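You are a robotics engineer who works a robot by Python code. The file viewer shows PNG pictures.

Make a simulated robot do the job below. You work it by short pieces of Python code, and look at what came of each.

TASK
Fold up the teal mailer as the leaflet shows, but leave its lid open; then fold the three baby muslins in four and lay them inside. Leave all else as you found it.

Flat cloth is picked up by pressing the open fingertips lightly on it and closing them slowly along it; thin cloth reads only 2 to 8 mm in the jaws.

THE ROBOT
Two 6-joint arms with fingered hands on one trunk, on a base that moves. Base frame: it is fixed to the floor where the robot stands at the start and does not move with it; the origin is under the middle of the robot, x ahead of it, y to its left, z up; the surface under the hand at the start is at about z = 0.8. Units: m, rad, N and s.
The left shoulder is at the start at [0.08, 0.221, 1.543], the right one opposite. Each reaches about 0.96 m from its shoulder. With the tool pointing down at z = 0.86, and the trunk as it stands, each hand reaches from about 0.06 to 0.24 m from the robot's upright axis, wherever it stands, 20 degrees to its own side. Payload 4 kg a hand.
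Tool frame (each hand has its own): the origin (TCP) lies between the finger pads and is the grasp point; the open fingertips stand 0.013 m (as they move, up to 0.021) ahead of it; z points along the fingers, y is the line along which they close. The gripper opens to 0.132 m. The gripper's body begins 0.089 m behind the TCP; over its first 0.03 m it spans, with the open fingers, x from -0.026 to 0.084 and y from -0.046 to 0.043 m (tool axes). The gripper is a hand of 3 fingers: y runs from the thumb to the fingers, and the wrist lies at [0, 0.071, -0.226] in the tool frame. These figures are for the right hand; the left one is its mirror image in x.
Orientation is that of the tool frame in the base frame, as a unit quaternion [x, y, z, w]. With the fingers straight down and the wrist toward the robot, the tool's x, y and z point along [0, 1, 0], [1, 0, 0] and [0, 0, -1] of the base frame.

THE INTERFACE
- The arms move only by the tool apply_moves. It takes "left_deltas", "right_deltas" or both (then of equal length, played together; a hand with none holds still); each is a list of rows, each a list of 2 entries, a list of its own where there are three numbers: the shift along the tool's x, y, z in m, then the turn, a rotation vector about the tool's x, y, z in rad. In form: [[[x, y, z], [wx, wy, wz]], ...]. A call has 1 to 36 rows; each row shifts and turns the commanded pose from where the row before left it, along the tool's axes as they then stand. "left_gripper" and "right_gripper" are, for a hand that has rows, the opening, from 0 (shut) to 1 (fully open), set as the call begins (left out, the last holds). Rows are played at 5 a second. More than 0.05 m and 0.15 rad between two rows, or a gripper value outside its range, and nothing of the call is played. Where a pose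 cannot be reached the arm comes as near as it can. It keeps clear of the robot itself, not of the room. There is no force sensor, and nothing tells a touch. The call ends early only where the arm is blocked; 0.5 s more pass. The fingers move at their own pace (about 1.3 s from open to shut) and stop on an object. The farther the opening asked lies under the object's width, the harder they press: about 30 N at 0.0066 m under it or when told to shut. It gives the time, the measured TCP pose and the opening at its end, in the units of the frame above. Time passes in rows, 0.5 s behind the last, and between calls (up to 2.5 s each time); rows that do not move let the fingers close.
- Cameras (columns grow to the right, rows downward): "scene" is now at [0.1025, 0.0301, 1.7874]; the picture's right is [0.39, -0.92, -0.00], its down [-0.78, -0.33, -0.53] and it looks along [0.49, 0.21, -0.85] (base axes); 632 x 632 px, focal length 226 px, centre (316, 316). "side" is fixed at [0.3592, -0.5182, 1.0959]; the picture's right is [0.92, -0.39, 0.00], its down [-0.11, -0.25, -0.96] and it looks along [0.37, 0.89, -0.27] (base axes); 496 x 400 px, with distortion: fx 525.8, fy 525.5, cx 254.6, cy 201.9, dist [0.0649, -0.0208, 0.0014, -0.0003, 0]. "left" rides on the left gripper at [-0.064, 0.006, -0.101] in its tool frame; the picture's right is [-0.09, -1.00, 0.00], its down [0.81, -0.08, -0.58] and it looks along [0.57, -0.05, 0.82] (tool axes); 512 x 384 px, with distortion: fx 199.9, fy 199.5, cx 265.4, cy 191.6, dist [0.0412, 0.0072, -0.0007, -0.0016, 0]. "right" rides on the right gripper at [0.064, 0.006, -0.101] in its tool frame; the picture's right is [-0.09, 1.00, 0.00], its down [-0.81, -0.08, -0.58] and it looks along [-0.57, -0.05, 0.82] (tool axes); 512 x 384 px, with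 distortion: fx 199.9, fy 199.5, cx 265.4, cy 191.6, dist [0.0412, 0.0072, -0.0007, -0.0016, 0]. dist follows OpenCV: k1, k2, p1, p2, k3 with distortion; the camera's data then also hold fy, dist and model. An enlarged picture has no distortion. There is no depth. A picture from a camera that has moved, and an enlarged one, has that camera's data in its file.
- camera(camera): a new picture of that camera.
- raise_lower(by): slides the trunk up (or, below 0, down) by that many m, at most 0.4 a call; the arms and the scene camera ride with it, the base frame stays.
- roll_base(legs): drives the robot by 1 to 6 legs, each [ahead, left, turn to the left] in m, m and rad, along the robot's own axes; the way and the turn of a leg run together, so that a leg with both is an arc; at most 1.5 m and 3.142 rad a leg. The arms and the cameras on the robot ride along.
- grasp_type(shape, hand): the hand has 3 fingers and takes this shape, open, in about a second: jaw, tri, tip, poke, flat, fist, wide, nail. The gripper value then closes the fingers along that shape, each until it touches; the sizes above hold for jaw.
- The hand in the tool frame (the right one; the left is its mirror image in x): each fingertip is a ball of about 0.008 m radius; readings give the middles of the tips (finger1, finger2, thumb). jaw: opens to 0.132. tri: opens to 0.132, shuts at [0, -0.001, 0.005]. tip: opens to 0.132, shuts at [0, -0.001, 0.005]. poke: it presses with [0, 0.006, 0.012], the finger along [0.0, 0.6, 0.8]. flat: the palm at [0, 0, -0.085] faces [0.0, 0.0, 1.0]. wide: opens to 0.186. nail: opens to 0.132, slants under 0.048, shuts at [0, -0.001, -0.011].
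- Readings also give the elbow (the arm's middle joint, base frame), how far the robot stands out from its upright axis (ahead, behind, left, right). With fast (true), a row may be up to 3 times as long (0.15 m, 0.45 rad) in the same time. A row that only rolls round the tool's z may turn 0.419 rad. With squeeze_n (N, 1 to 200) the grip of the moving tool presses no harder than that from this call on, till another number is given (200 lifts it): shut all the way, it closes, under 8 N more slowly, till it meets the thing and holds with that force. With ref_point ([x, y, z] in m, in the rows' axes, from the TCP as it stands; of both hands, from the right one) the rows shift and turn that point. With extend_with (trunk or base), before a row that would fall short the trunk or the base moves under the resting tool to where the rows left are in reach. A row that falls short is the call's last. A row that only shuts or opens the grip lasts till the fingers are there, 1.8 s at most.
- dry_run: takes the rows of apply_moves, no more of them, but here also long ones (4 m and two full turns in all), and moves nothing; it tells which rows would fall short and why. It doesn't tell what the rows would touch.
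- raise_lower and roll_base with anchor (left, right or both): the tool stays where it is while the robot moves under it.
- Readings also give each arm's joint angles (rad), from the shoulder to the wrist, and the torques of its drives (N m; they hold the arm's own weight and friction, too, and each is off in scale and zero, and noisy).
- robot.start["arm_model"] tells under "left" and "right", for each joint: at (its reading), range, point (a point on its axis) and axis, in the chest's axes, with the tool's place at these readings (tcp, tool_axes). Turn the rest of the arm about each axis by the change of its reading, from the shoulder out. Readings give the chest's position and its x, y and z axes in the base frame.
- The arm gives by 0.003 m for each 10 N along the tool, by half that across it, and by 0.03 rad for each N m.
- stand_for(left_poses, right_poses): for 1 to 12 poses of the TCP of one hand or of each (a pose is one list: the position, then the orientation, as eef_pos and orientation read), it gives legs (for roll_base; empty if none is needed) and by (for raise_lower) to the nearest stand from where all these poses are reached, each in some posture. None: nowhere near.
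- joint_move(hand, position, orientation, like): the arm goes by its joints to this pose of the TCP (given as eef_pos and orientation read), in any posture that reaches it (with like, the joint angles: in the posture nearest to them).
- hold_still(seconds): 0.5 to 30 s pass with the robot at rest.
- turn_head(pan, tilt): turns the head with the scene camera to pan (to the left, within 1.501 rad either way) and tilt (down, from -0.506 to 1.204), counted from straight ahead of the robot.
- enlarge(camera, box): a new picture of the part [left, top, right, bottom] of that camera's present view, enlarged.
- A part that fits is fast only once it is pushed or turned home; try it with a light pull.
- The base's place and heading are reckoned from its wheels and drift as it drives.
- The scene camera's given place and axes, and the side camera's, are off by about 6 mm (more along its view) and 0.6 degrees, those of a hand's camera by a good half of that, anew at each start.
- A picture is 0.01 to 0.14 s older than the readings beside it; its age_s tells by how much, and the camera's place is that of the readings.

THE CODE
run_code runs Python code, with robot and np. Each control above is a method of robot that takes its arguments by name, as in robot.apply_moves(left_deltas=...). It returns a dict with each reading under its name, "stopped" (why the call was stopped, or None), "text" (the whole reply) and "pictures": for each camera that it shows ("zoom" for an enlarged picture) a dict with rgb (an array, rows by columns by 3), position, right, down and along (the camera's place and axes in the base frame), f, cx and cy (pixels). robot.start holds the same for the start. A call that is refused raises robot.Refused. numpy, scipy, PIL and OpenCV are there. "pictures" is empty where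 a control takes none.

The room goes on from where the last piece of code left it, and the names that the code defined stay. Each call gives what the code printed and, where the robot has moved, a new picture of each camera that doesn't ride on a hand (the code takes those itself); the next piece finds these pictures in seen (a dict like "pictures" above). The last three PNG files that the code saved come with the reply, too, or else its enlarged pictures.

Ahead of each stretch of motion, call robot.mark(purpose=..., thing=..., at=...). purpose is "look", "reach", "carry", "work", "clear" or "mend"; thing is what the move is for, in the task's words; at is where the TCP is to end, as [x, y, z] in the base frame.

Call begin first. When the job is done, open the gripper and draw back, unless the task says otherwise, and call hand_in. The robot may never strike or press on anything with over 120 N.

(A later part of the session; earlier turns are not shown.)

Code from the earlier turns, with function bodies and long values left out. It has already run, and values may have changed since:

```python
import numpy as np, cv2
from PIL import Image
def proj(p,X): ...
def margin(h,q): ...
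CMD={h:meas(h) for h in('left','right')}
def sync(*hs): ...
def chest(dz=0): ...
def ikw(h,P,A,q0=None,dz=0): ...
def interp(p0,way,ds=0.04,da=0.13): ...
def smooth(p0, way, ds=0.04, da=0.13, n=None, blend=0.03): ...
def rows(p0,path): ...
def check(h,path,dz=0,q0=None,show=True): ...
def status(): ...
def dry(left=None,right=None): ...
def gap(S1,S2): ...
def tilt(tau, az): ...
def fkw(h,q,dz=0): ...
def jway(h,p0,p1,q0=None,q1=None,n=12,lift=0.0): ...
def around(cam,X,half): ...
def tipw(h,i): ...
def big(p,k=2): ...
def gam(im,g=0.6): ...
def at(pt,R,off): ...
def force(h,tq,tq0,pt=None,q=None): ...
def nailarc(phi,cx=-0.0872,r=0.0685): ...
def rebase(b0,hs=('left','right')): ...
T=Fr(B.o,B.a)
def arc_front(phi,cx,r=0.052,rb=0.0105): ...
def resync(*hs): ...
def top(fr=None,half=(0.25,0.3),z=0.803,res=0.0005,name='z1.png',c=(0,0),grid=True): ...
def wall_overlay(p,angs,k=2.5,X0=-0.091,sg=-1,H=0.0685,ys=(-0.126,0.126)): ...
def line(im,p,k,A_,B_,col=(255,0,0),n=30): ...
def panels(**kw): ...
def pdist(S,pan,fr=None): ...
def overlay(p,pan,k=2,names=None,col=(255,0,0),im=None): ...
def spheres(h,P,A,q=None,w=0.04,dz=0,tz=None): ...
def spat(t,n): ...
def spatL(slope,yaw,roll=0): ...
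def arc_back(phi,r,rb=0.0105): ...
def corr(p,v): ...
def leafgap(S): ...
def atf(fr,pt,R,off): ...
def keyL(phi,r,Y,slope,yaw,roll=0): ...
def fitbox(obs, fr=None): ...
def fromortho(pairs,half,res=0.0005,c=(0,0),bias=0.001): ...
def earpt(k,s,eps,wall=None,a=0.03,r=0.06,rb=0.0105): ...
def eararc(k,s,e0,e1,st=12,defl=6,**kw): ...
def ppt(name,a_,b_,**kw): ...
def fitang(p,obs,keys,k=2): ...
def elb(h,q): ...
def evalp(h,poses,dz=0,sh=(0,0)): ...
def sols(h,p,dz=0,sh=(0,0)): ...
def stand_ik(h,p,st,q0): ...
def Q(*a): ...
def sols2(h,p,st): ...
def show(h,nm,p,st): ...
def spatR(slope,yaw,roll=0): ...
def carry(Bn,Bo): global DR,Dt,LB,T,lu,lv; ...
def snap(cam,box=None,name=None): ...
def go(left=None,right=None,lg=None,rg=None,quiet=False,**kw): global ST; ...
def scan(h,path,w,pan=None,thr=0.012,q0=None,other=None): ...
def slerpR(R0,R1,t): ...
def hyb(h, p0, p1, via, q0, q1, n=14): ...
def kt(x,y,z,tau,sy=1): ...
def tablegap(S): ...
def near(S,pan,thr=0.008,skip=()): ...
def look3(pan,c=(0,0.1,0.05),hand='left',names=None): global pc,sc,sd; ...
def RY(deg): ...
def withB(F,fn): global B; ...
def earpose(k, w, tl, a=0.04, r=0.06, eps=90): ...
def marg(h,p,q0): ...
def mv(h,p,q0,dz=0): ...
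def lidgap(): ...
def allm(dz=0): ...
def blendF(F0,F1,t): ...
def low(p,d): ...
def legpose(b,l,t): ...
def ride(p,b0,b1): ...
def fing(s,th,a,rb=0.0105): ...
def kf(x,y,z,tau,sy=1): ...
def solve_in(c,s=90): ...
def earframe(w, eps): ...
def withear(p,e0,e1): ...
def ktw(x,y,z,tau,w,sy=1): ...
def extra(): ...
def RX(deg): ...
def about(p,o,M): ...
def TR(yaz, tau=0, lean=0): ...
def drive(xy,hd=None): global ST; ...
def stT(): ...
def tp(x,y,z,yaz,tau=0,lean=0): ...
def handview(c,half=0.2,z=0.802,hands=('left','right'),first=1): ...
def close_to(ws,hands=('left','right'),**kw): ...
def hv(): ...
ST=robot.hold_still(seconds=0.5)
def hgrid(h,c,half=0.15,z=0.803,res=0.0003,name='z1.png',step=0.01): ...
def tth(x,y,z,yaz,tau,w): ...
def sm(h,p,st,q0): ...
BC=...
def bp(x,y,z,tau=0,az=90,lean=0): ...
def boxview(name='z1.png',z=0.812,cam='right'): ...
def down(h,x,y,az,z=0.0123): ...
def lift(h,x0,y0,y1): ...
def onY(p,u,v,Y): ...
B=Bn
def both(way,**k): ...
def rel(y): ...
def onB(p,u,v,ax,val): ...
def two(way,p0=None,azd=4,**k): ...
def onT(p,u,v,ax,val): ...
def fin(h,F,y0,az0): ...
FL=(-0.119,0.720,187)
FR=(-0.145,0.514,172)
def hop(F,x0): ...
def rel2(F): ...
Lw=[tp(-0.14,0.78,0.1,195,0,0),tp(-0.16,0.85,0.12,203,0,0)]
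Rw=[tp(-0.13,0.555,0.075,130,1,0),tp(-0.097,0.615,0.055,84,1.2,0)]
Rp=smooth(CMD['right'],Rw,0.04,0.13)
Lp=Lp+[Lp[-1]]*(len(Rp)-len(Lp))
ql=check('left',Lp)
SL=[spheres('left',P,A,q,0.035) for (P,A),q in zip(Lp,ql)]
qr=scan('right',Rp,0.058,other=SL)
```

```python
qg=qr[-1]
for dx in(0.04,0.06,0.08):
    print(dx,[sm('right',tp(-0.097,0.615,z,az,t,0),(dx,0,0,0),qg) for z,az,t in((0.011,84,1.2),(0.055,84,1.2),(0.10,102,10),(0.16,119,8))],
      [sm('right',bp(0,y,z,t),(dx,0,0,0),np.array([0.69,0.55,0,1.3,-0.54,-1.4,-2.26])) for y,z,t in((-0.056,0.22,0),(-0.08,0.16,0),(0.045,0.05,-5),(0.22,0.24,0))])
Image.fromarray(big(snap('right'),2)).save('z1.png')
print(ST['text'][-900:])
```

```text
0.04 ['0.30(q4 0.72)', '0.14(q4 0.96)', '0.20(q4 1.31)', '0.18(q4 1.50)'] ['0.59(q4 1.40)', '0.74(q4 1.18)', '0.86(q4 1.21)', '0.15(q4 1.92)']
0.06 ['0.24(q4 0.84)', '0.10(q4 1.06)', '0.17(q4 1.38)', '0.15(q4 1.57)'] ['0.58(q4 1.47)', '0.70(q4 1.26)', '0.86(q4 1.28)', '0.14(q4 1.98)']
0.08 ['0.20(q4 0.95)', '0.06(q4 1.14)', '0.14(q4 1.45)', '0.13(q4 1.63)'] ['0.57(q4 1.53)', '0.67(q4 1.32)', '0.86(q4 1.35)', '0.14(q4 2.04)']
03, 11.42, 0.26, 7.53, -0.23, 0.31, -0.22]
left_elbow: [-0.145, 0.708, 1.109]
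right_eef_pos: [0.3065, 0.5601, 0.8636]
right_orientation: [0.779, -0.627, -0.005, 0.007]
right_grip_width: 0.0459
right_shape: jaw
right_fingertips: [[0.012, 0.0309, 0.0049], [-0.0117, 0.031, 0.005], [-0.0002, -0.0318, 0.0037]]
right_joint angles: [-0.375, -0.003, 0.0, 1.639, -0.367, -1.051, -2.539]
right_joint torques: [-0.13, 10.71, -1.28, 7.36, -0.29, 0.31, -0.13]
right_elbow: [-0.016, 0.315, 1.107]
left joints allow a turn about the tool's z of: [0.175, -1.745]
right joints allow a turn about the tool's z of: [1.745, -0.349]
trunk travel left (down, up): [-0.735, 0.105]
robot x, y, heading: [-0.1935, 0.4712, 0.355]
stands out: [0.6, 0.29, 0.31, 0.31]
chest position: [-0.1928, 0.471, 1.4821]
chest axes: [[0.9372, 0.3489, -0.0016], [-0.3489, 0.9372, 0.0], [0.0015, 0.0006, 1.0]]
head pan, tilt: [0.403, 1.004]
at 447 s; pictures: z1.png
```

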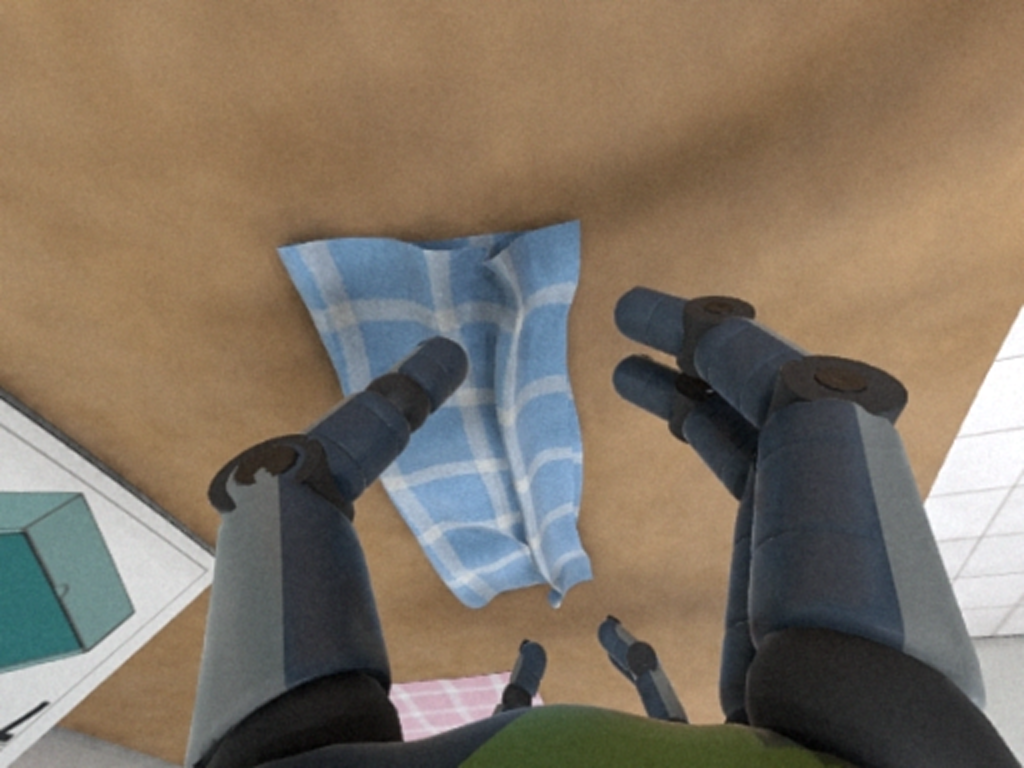

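```python
robot.mark(purpose='reach',thing='blue baby muslin (second fold)',at=[float(v) for v in T.p(-0.097,0.615,0.011)])
b=T.inv(np.r_[ST['robot x, y, heading'][:2],0.8]); drive((b[0]+0.04,b[1]),ST['robot x, y, heading'][2]-T.a)
Lw=[tp(-0.105,0.78,0.1,195,0,0),tp(-0.125,0.85,0.12,203,0,0)]
Rw=[tp(-0.105,0.555,0.07,130,1,0),tp(-0.097,0.615,0.052,85,1.2,0)]
Rp=smooth(CMD['right'],Rw,0.04,0.13); Lp=smooth(CMD['left'],Lw,0.04,0.13,n=len(Rp)-5); Lp=Lp+[Lp[-1]]*(len(Rp)-len(Lp))
ql=check('left',Lp); SL=[spheres('left',P,A,q,0.035) for (P,A),q in zip(Lp,ql)]
qr=scan('right',Rp,0.058,other=SL)
assert min(margin('right',q) for q in qr)>0.08
go(Lp,Rp,rg=0.058/0.132,quiet=True); stT()
pR=hgrid('right',(-0.10,0.615),0.16,0.804,0.00035,'z1.png')
pL=hgrid('left',(-0.10,0.65),0.16,0.804,0.00035,'z2.png')
top(T,(0.12,0.17),0.803,0.00035,'z3.png',c=(-0.10,0.615))
```

```text
leg [0.04 0.   0.  ] stopped None base T [-0.615  0.601  0.   ] -0.007 t 448.3
left rows 13 err 0.0000 margin 0.29 jump 0.06 q end [-0.   -0.09  1.88 -0.28 -1.15 -2.71]
right rows 13 err 0.0000 margin 0.16 jump 0.16 q end [-0.59  0.47  0.95 -0.53 -1.85 -0.93]
l tcp [-0.1241  0.8504  0.1193] off mm [-0.1  0.4  0.3] rot [-0.003 -0.003 -0.001] w 0.0353 tips [[-0.153, 0.8512, 0.1147], [-0.1432, 0.8295, 0.1139], [-0.0992, 0.8608, 0.1155]]
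   q [-0.003, -0.108, 0.0, 1.908, -0.281, -1.152, -2.705] tq [-1.31, 8.17, 0.21, 7.12, -0.39, 0.33, -0.17]
r tcp [-0.0963  0.6151  0.0514] off mm [-0.3  0.1  0.4] rot [-0.006  0.003  0.002] w 0.0573 tips [[-0.1055, 0.6532, 0.0465], [-0.0803, 0.6507, 0.0472], [-0.0997, 0.577, 0.0469]]
   q [-0.599, 0.45, 0.0, 0.99, -0.538, -1.869, -0.935] tq [-0.71, 17.91, -1.29, 6.39, -0.5, -0.32, -0.11]
t 451.9 stopped None
at 452 s; pictures: scene, side, z1.png, z2.png, z3.png
```

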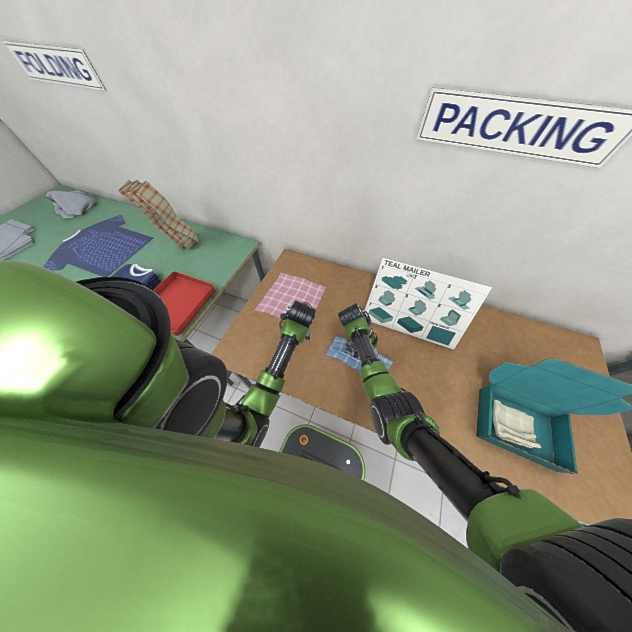

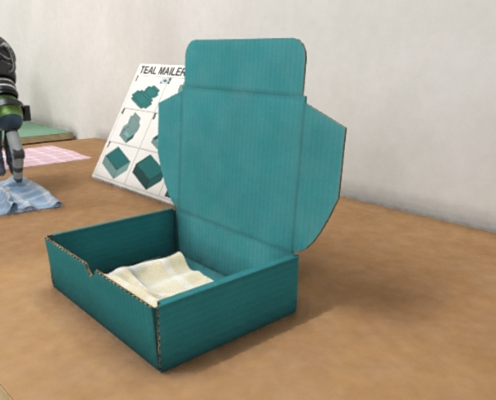

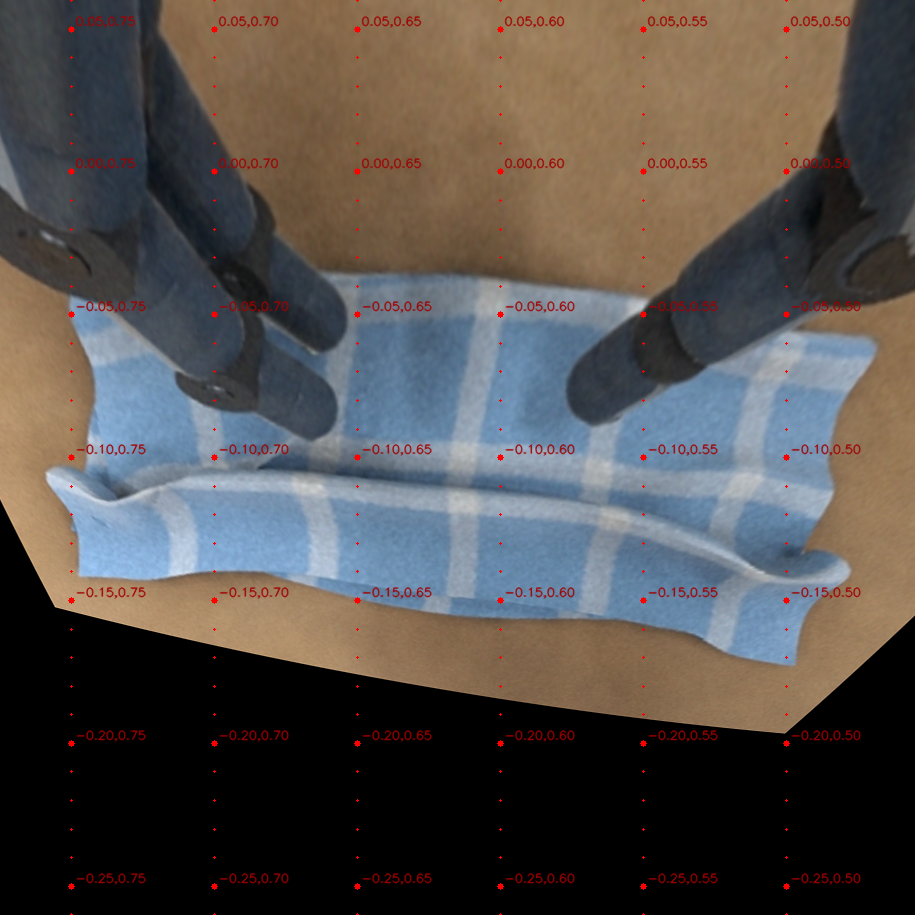

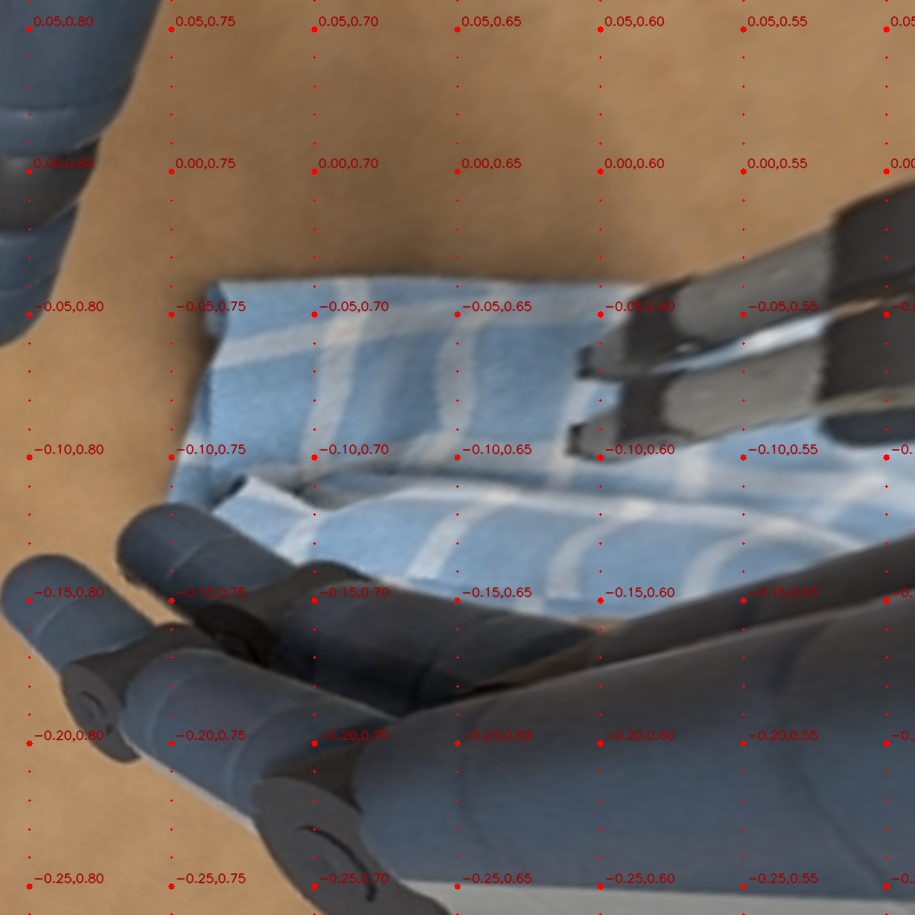

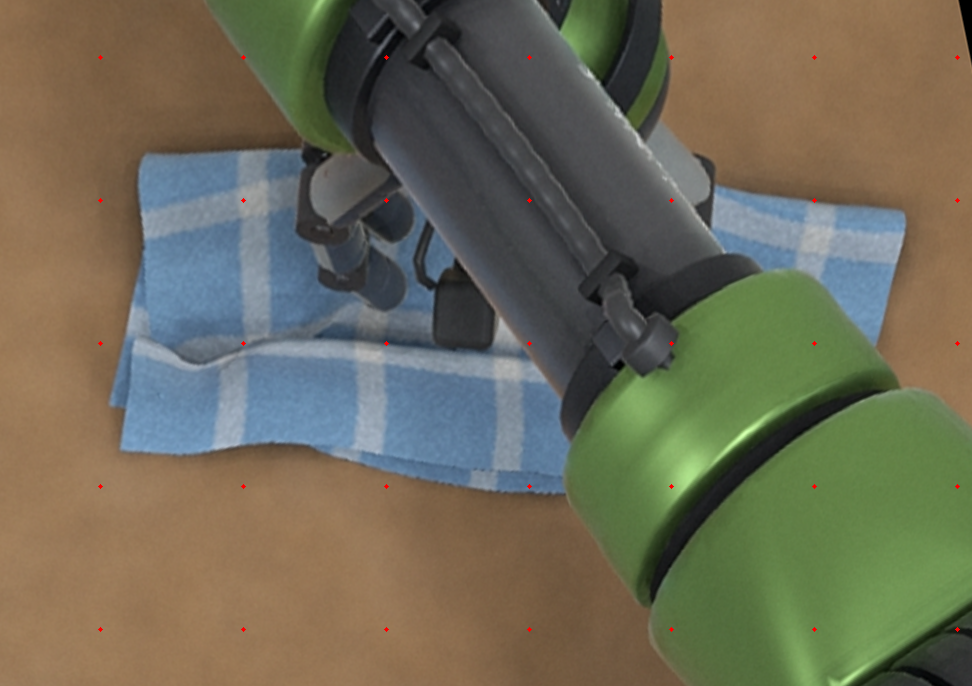

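```python
X2,Y2,A2=-0.095,0.619,84
Rp=[tp(-0.096,0.617,0.043,A2,1.2,0),tp(X2,Y2,0.03,A2,1.2,0),tp(X2,Y2,0.021,A2,1.2,0),tp(X2,Y2,0.016,A2,1.2,0),tp(X2,Y2,0.0118,A2,1.2,0)]
check('right',Rp); go(right=Rp,quiet=True); stT()
Image.fromarray(big(snap('right'),2)).save('z1.png')
a=snap('side',[0,160,75,220]); Image.fromarray(big(a,2)).save('z2.png')
```

```text
right rows 5 err 0.0000 margin 0.18 jump 0.08 q end [-0.6   0.54  0.71 -0.5  -1.71 -0.82]
l tcp [-0.1239  0.8497  0.1199] off mm [ 0.1 -0.3  0.9] rot [-0.003 -0.003 -0.001] w 0.0353 tips [[-0.1528, 0.8505, 0.1153], [-0.1431, 0.8288, 0.1145], [-0.0991, 0.8601, 0.1161]]
   q [-0.005, -0.105, 0.0, 1.904, -0.281, -1.154, -2.704] tq [-1.08, 8.36, -0.08, 7.62, -0.28, 0.4, -0.25]
r tcp [-0.0934  0.62    0.0153] off mm [0.6 1.  4.5] rot [-0.009  0.001 -0.001] w 0.0577 tips [[-0.1018, 0.6583, 0.0103], [-0.0767, 0.6552, 0.011], [-0.0975, 0.582, 0.0109]]
   q [-0.602, 0.531, 0.0, 0.745, -0.511, -1.738, -0.831] tq [0.07, 14.34, -1.54, 4.01, -0.12, 0.59, -0.04]
t 453.7 stopped None
at 454 s; pictures: scene, side, z1.png, z2.png
```

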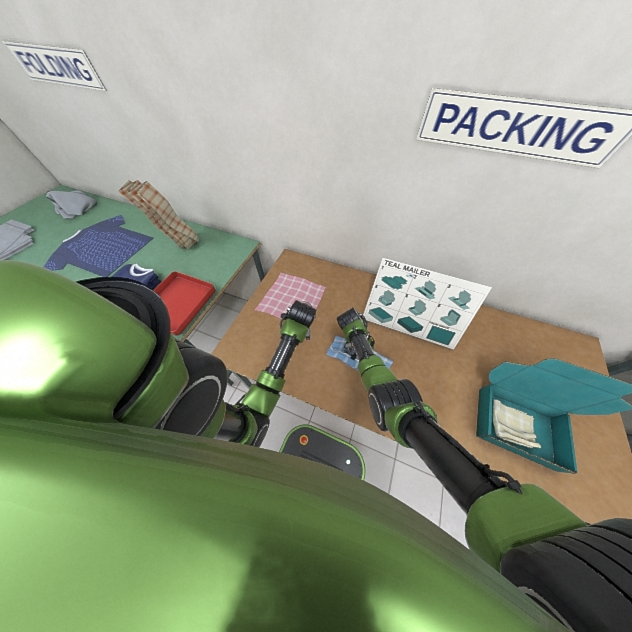

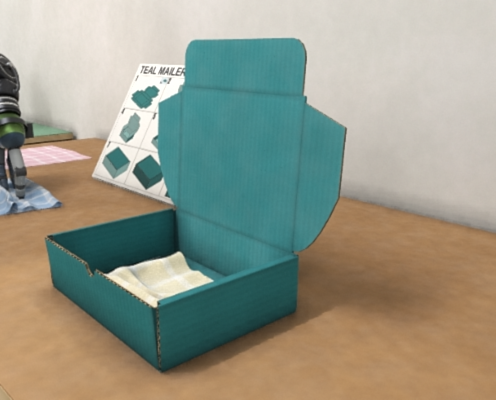

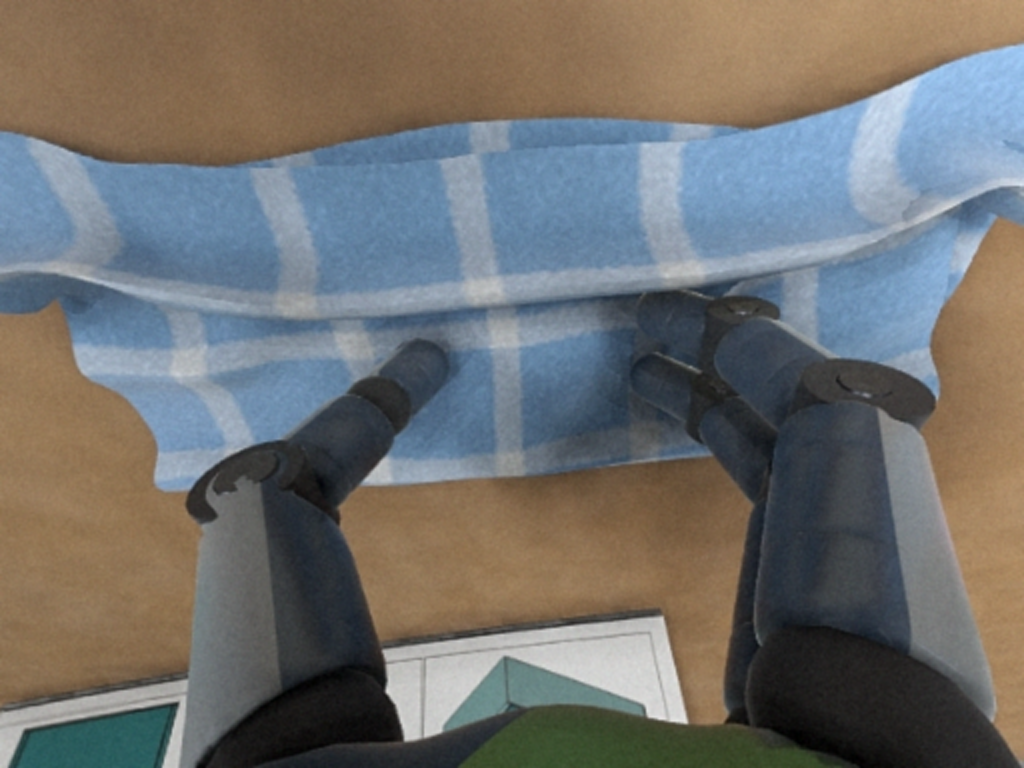

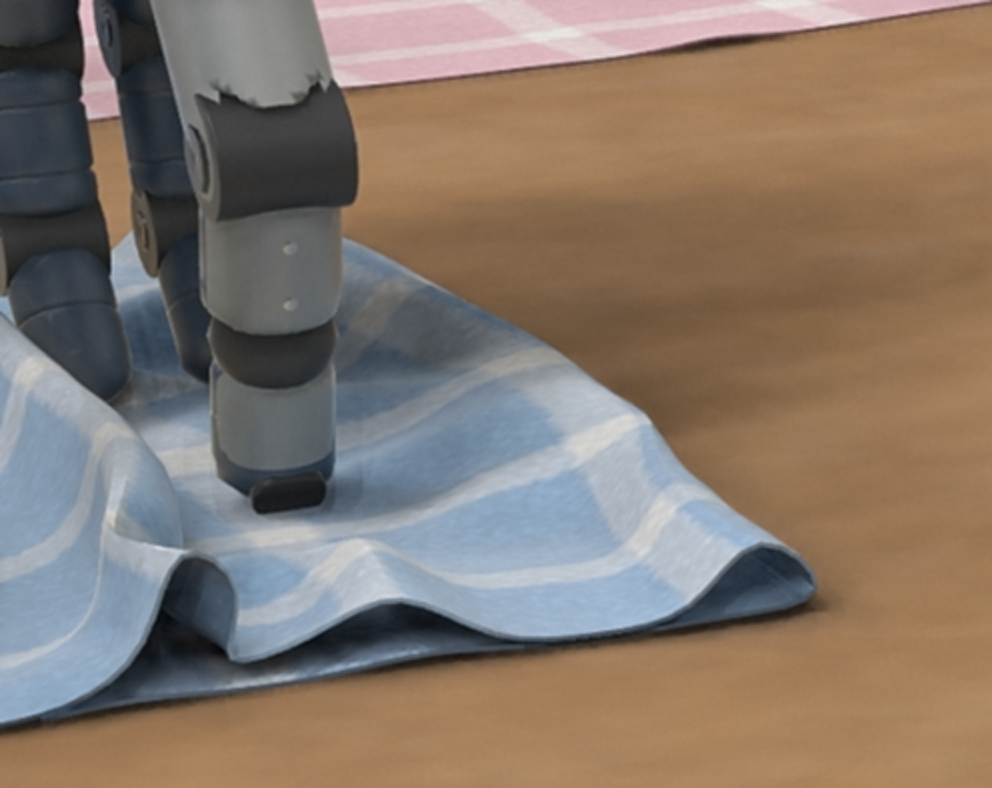

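```python
go(right=[CMD['right']]*9,rg=0,squeeze_n=30,quiet=True); stT()
Image.fromarray(big(snap('right'),2)).save('z1.png')
a=snap('side',[0,160,75,220]); Image.fromarray(big(a,2)).save('z2.png')
top(T,(0.12,0.17),0.803,0.00035,'z3.png',c=(-0.10,0.615))
```

```text
l tcp [-0.1238  0.8497  0.1202] off mm [ 0.2 -0.3  1.2] rot [-0.001 -0.004 -0.001] w 0.0353 tips [[-0.1527, 0.8506, 0.1156], [-0.1429, 0.8289, 0.1147], [-0.0989, 0.8601, 0.1165]]
   q [-0.005, -0.105, 0.0, 1.906, -0.281, -1.155, -2.704] tq [-0.68, 8.14, 0.31, 7.2, -0.26, 0.46, -0.22]
r tcp [-0.0928  0.6201  0.0154] off mm [1.2 1.1 4.6] rot [-0.005 -0.001  0.001] w 0.0242 tips [[-0.1042, 0.6319, 0.011], [-0.0802, 0.6289, 0.0093], [-0.0955, 0.5909, 0.0108]]
   q [-0.6, 0.527, 0.0, 0.754, -0.51, -1.737, -0.834] tq [-0.67, 14.02, -1.13, 3.09, 0.09, 0.23, -0.06]
t 456.2 stopped None
at 457 s; pictures: scene, side, z1.png, z2.png, z3.png
```

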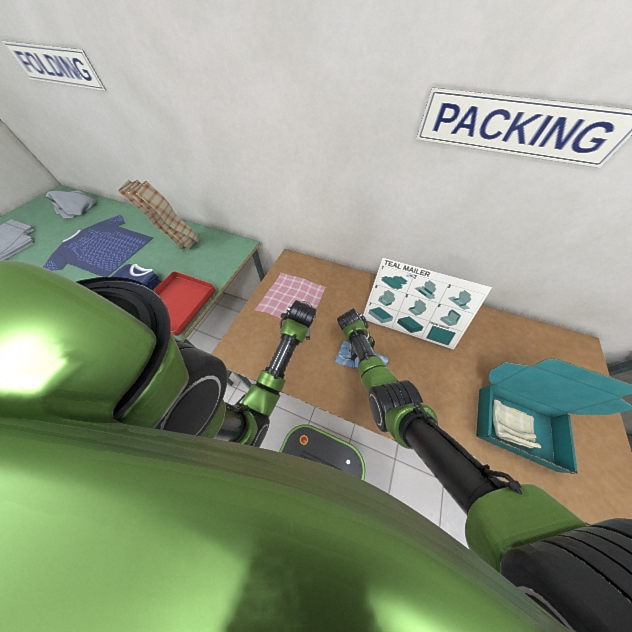

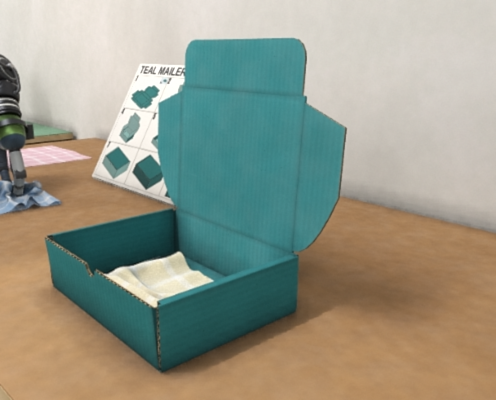

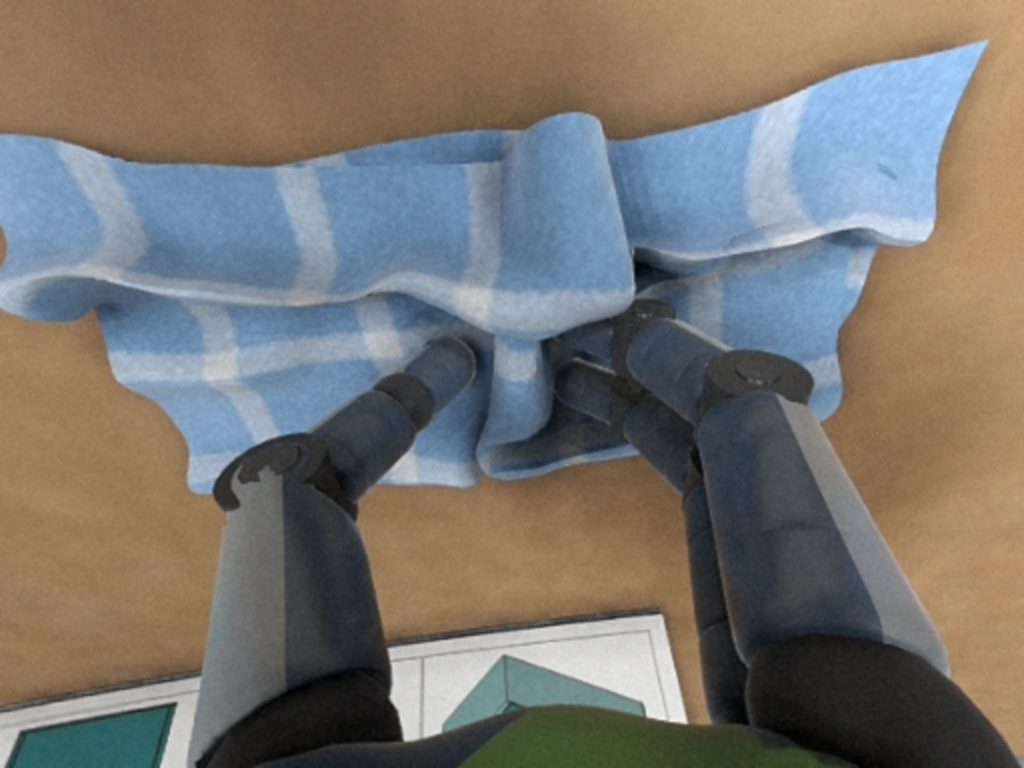

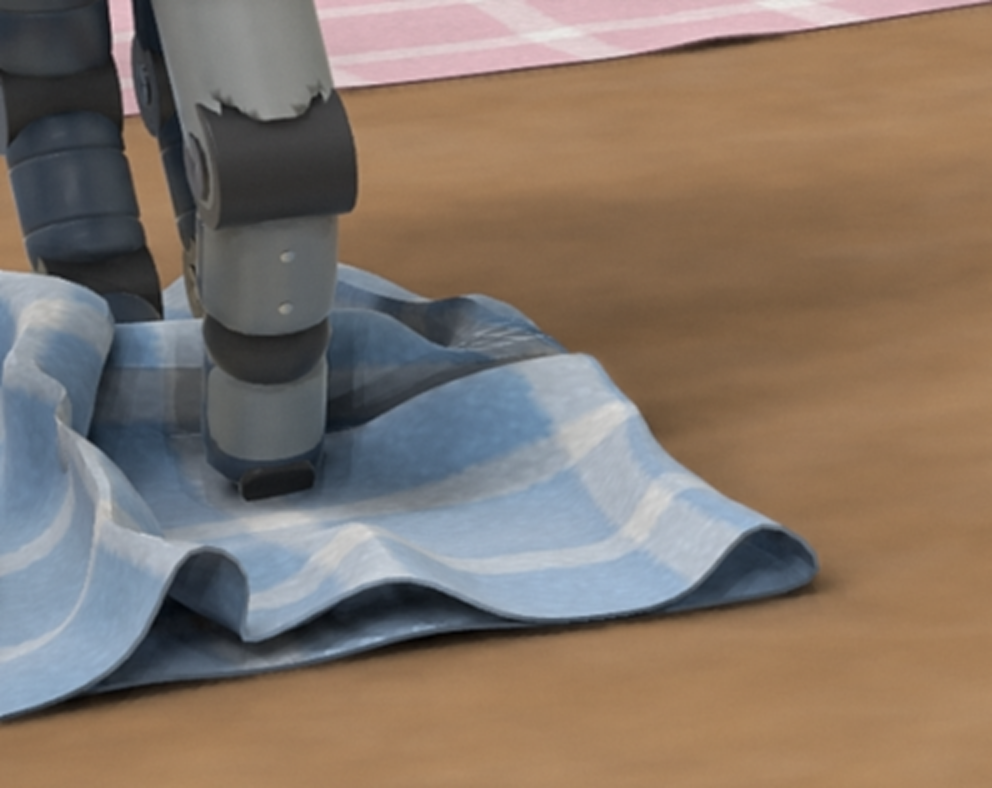

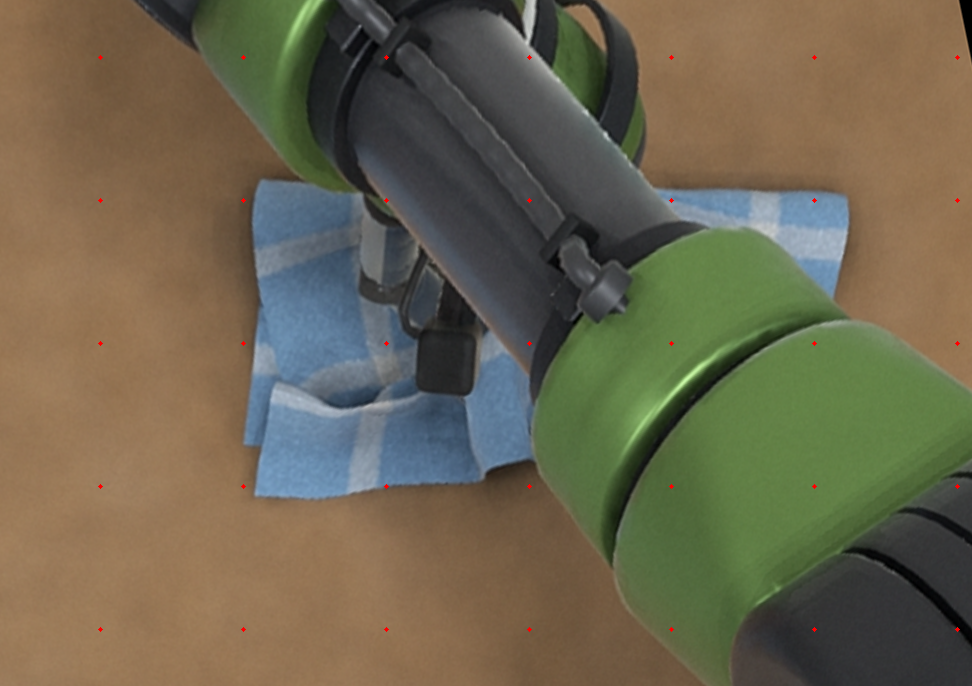

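```python
ST=robot.hold_still(seconds=0.5); stT()
Image.fromarray(big(snap('right'),2)).save('z1.png')
a=snap('side',[0,160,75,220]); Image.fromarray(big(a,2)).save('z2.png')
```

```text
l tcp [-0.1235  0.8498  0.1202] off mm [ 0.5 -0.2  1.2] rot [-0.003 -0.003 -0.001] w 0.0353 tips [[-0.1525, 0.8506, 0.1156], [-0.1427, 0.8289, 0.1148], [-0.0987, 0.8601, 0.1164]]
   q [-0.005, -0.106, 0.0, 1.908, -0.281, -1.155, -2.705] tq [-1.11, 8.35, 0.07, 7.26, -0.27, 0.44, -0.21]
r tcp [-0.0932  0.6196  0.013 ] off mm [0.8 0.6 2.2] rot [-0.001 -0.     0.001] w 0.009 tips [[-0.1051, 0.617, 0.0111], [-0.0812, 0.613, 0.011], [-0.0953, 0.6011, 0.0114]]
   q [-0.6, 0.524, 0.0, 0.752, -0.508, -1.731, -0.834] tq [-0.29, 16.36, -1.39, 4.28, -0.23, -0.31, -0.11]
t 458.7 stopped None
at 459 s; pictures: scene, side, z1.png, z2.png
```

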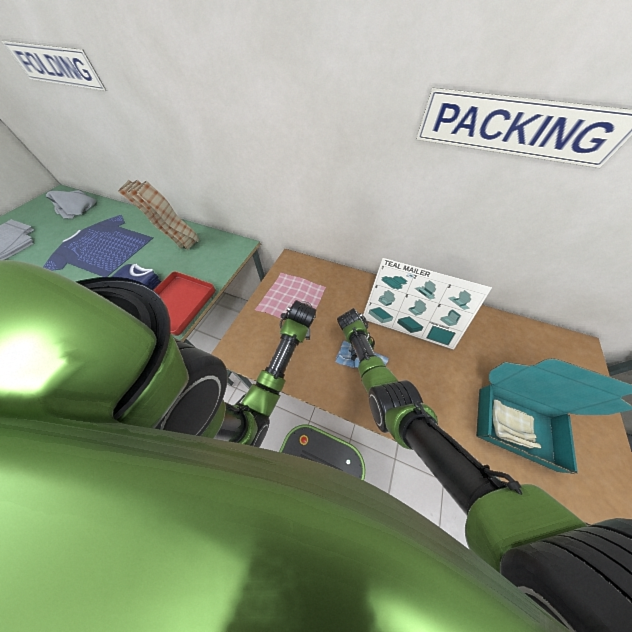

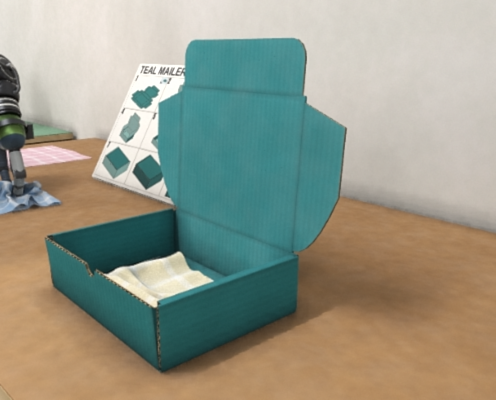

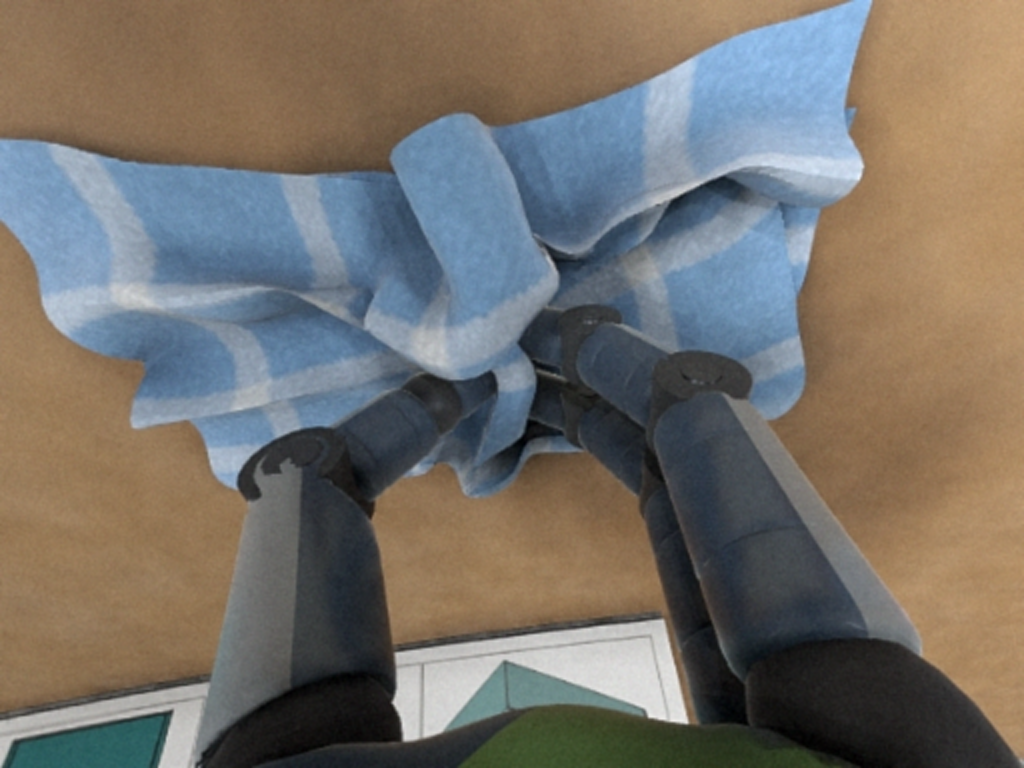

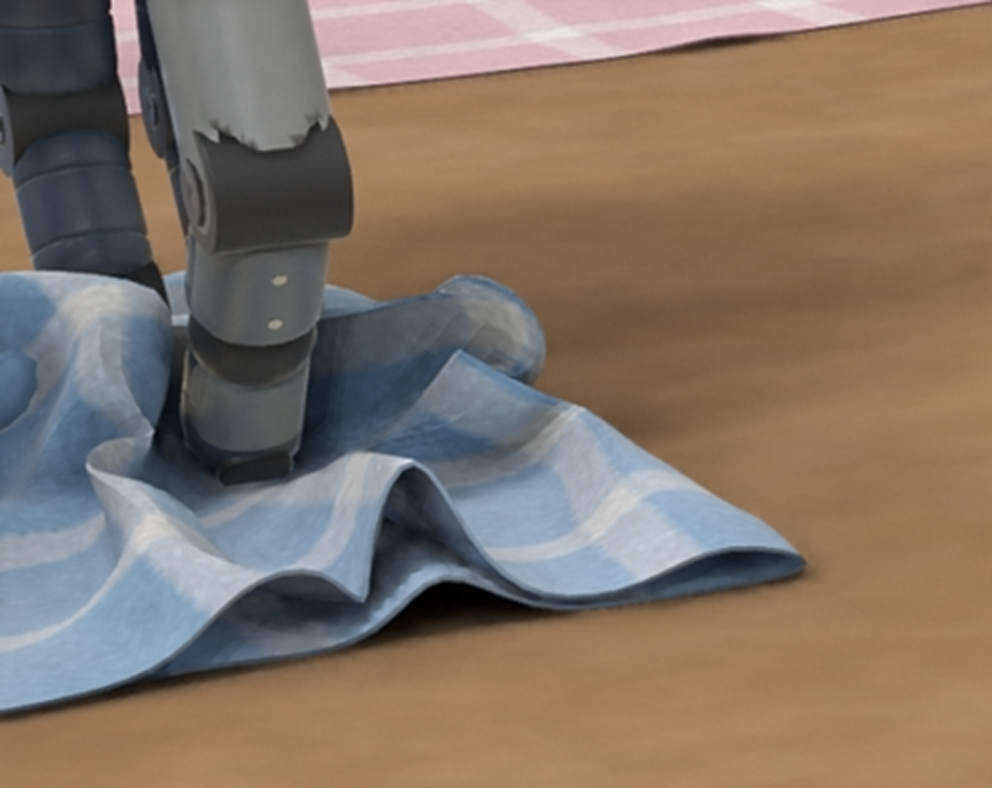

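```python
pb=snap('scene',around('scene',B.p(0,0,0.05),70)); im=np.ascontiguousarray(pb['rgb']).copy()
for c in BC:
    u=proj(pb,B.p(*c)); cv2.circle(im,(int(round(u[0])),int(round(u[1]))),2,(255,0,0),-1); print(c,(u*2).round(0))
Image.fromarray(cv2.resize(gam(im,0.7),None,fx=2,fy=2,interpolation=cv2.INTER_CUBIC)).save('z1.png')
top(T,(0.12,0.17),0.803,0.00035,'z2.png',c=(-0.10,0.615))
```

```text
(-0.0925, 0.1275, 0) [190. 739.]
(0.0925, 0.1275, 0) [220. 312.]
(-0.092, 0.1275, 0.072) [306. 721.]
(0.092, 0.1275, 0.072) [325. 268.]
(0.092, -0.1275, 0.072) [1037.  543.]
(-0.092, -0.1275, 0.072) [1107. 1069.]
at 459 s; pictures: z1.png, z2.png
```

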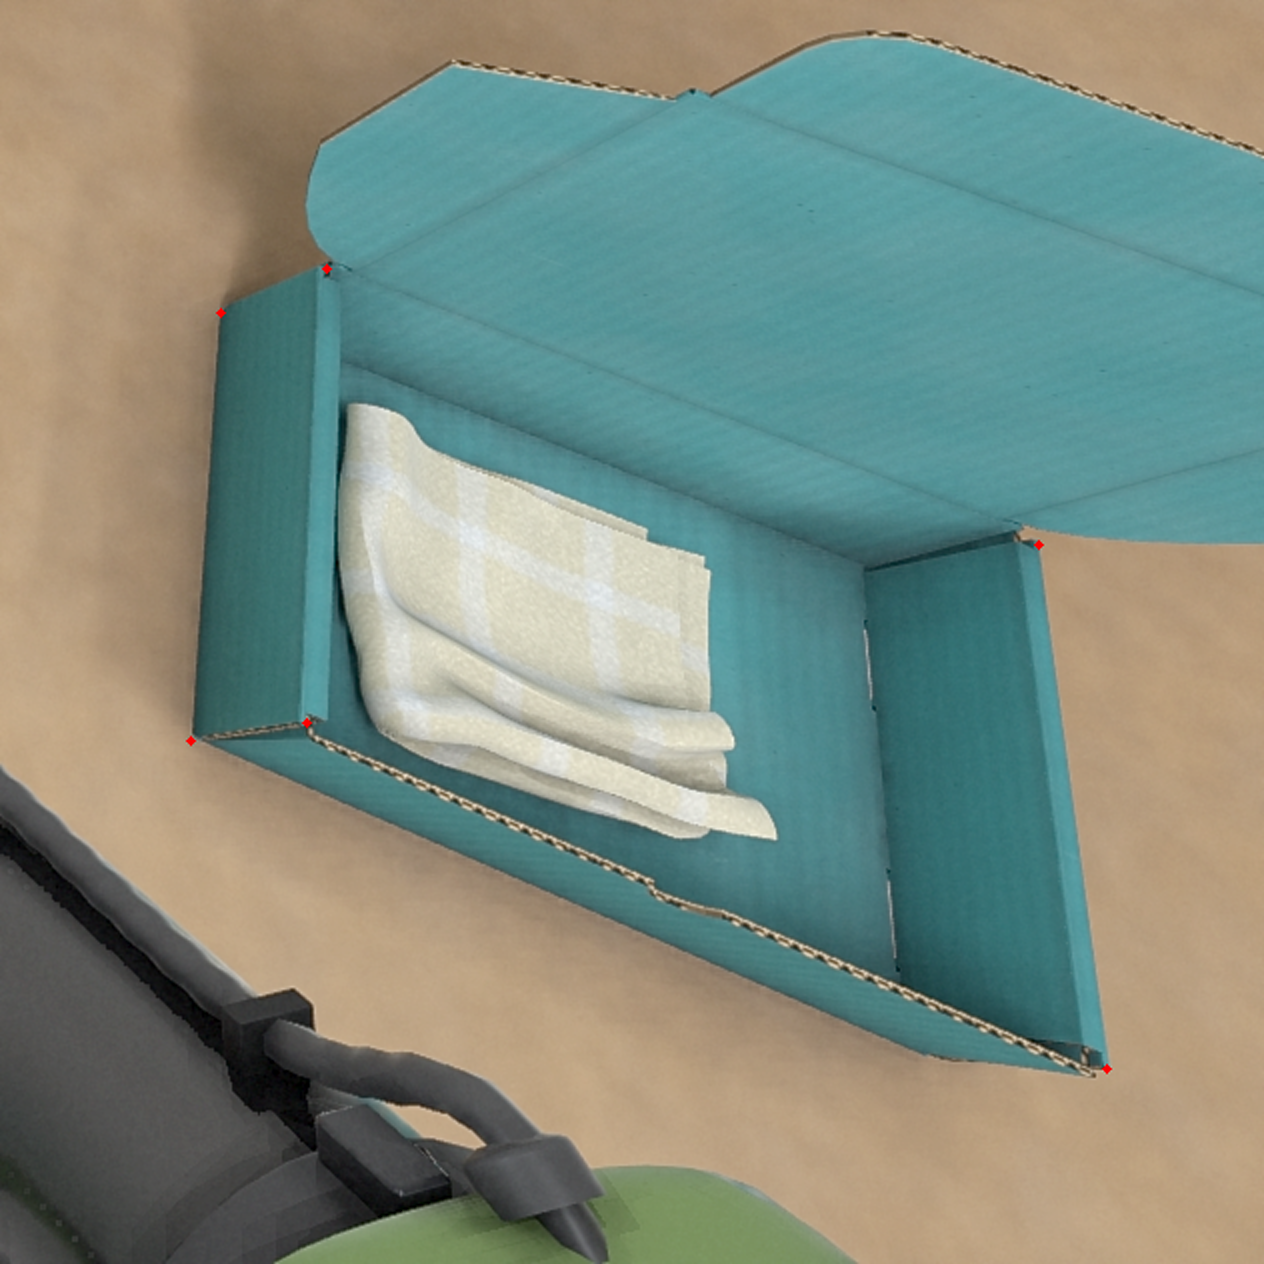

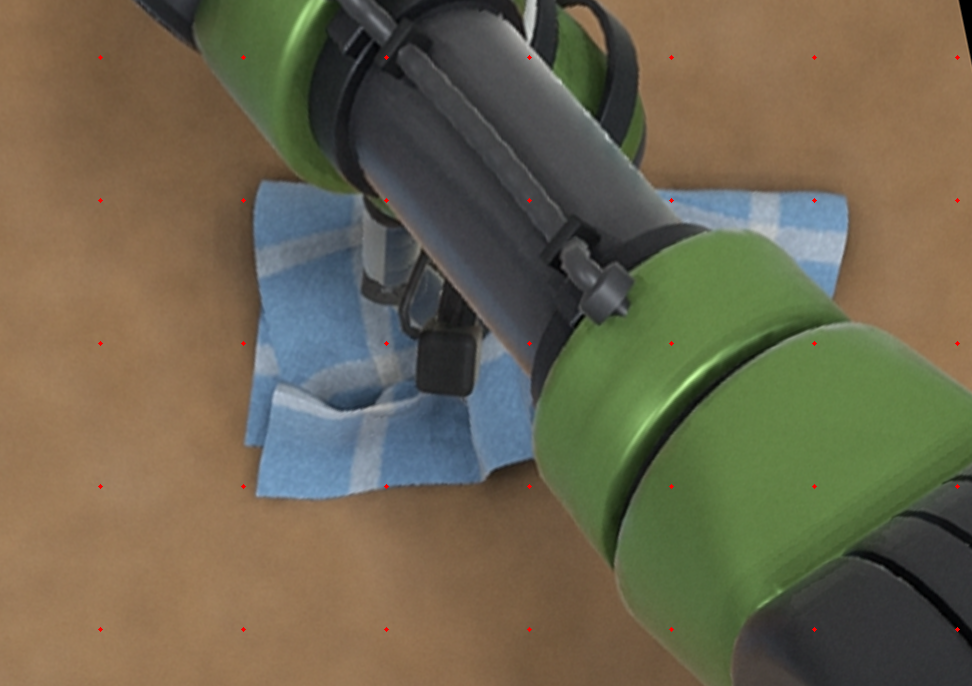

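```python
robot.mark(purpose='carry',thing='blue baby muslin (folded in four)',at=[float(v) for v in B.p(0.0,0.04,0.05)])
way=[tp(X2,Y2-0.002,0.05,88,5,0),tp(-0.097,0.61,0.10,101,10,0),tp(-0.10,0.58,0.15,116,8,0),tp(-0.11,0.45,0.195,113,4,0),tp(-0.12,0.3,0.218,104,2,0),bp(-0.002,0.21,0.222,1,98)]
Rp=smooth(CMD['right'],way,0.033,0.1,blend=0.035)
SLs=spheres('left',*CMD['left'],np.array(ST['left_joint angles']),0.035)
qr=scan('right',Rp,0.009,thr=0.005,other=SLs); ms=[round(float(margin('right',q)),2) for q in qr]; print(ms)
assert min(ms)>0.08
go(right=Rp,quiet=True); status()
Image.fromarray(big(snap('right'),2)).save('z1.png')
a=snap('side',around('side',B.p(-0.002,0.21,0.165),80)); Image.fromarray(big(a,2)).save('z2.png'); ps=a
sc=snap('scene',around('scene',B.p(-0.002,0.21,0.16),35)); Image.fromarray(np.asarray(sc['rgb'])).save('z3.png')
```

```text
right rows 19 err 0.0000 margin 0.16 jump 0.21 q end [ 0.27  0.15  1.91 -0.64 -1.74 -2.17]
[0.25, 0.21, 0.19, 0.19, 0.18, 0.18, 0.18, 0.17, 0.16, 0.16, 0.16, 0.17, 0.18, 0.19, 0.21, 0.22, 0.24, 0.26, 0.27]
left tcp [-0.0148  0.8517  0.1204] off mm [ 0.6 -1.4  1.4] rot [-0.001 -0.004 -0.001] w 0.0353
   tips [[-0.0437, 0.8517, 0.1158], [-0.0333, 0.8303, 0.1149], [0.0097, 0.8628, 0.1167]] tool [[-0.0121, 0.0263, 0.0045], [0.0117, 0.0258, 0.0054], [0.0001, -0.0269, 0.0038]]
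   q [-0.005, -0.105, 0.0, 1.908, -0.281, -1.155, -2.705] tq [-1.05, 8.11, 0.4, 7.37, -0.34, 0.42, -0.2]
right tcp [-0.0004  0.2094  0.2209] off mm [ 0.6 -0.6 -0.1] rot [ 0.001 -0.002  0.003] w 0.0081
   tips [[-0.0123, 0.2027, 0.2188], [0.013, 0.2059, 0.2189], [0.0023, 0.1919, 0.2196]] tool [[0.0128, -0.005, 0.002], [-0.0127, -0.0054, 0.0019], [-0.0001, -0.0177, 0.001]]
   q [0.269, 0.145, 0.0, 1.93, -0.632, -1.738, -2.173] tq [-0.68, 12.7, -1.25, 6.16, -0.61, 0.42, -0.1]
t 462.9 stopped None chest [-0.154, 0.4848, 1.4821] [-0.1583, 0.4809, 0.351]
at 464 s; pictures: scene, side, z1.png, z2.png, z3.png
```

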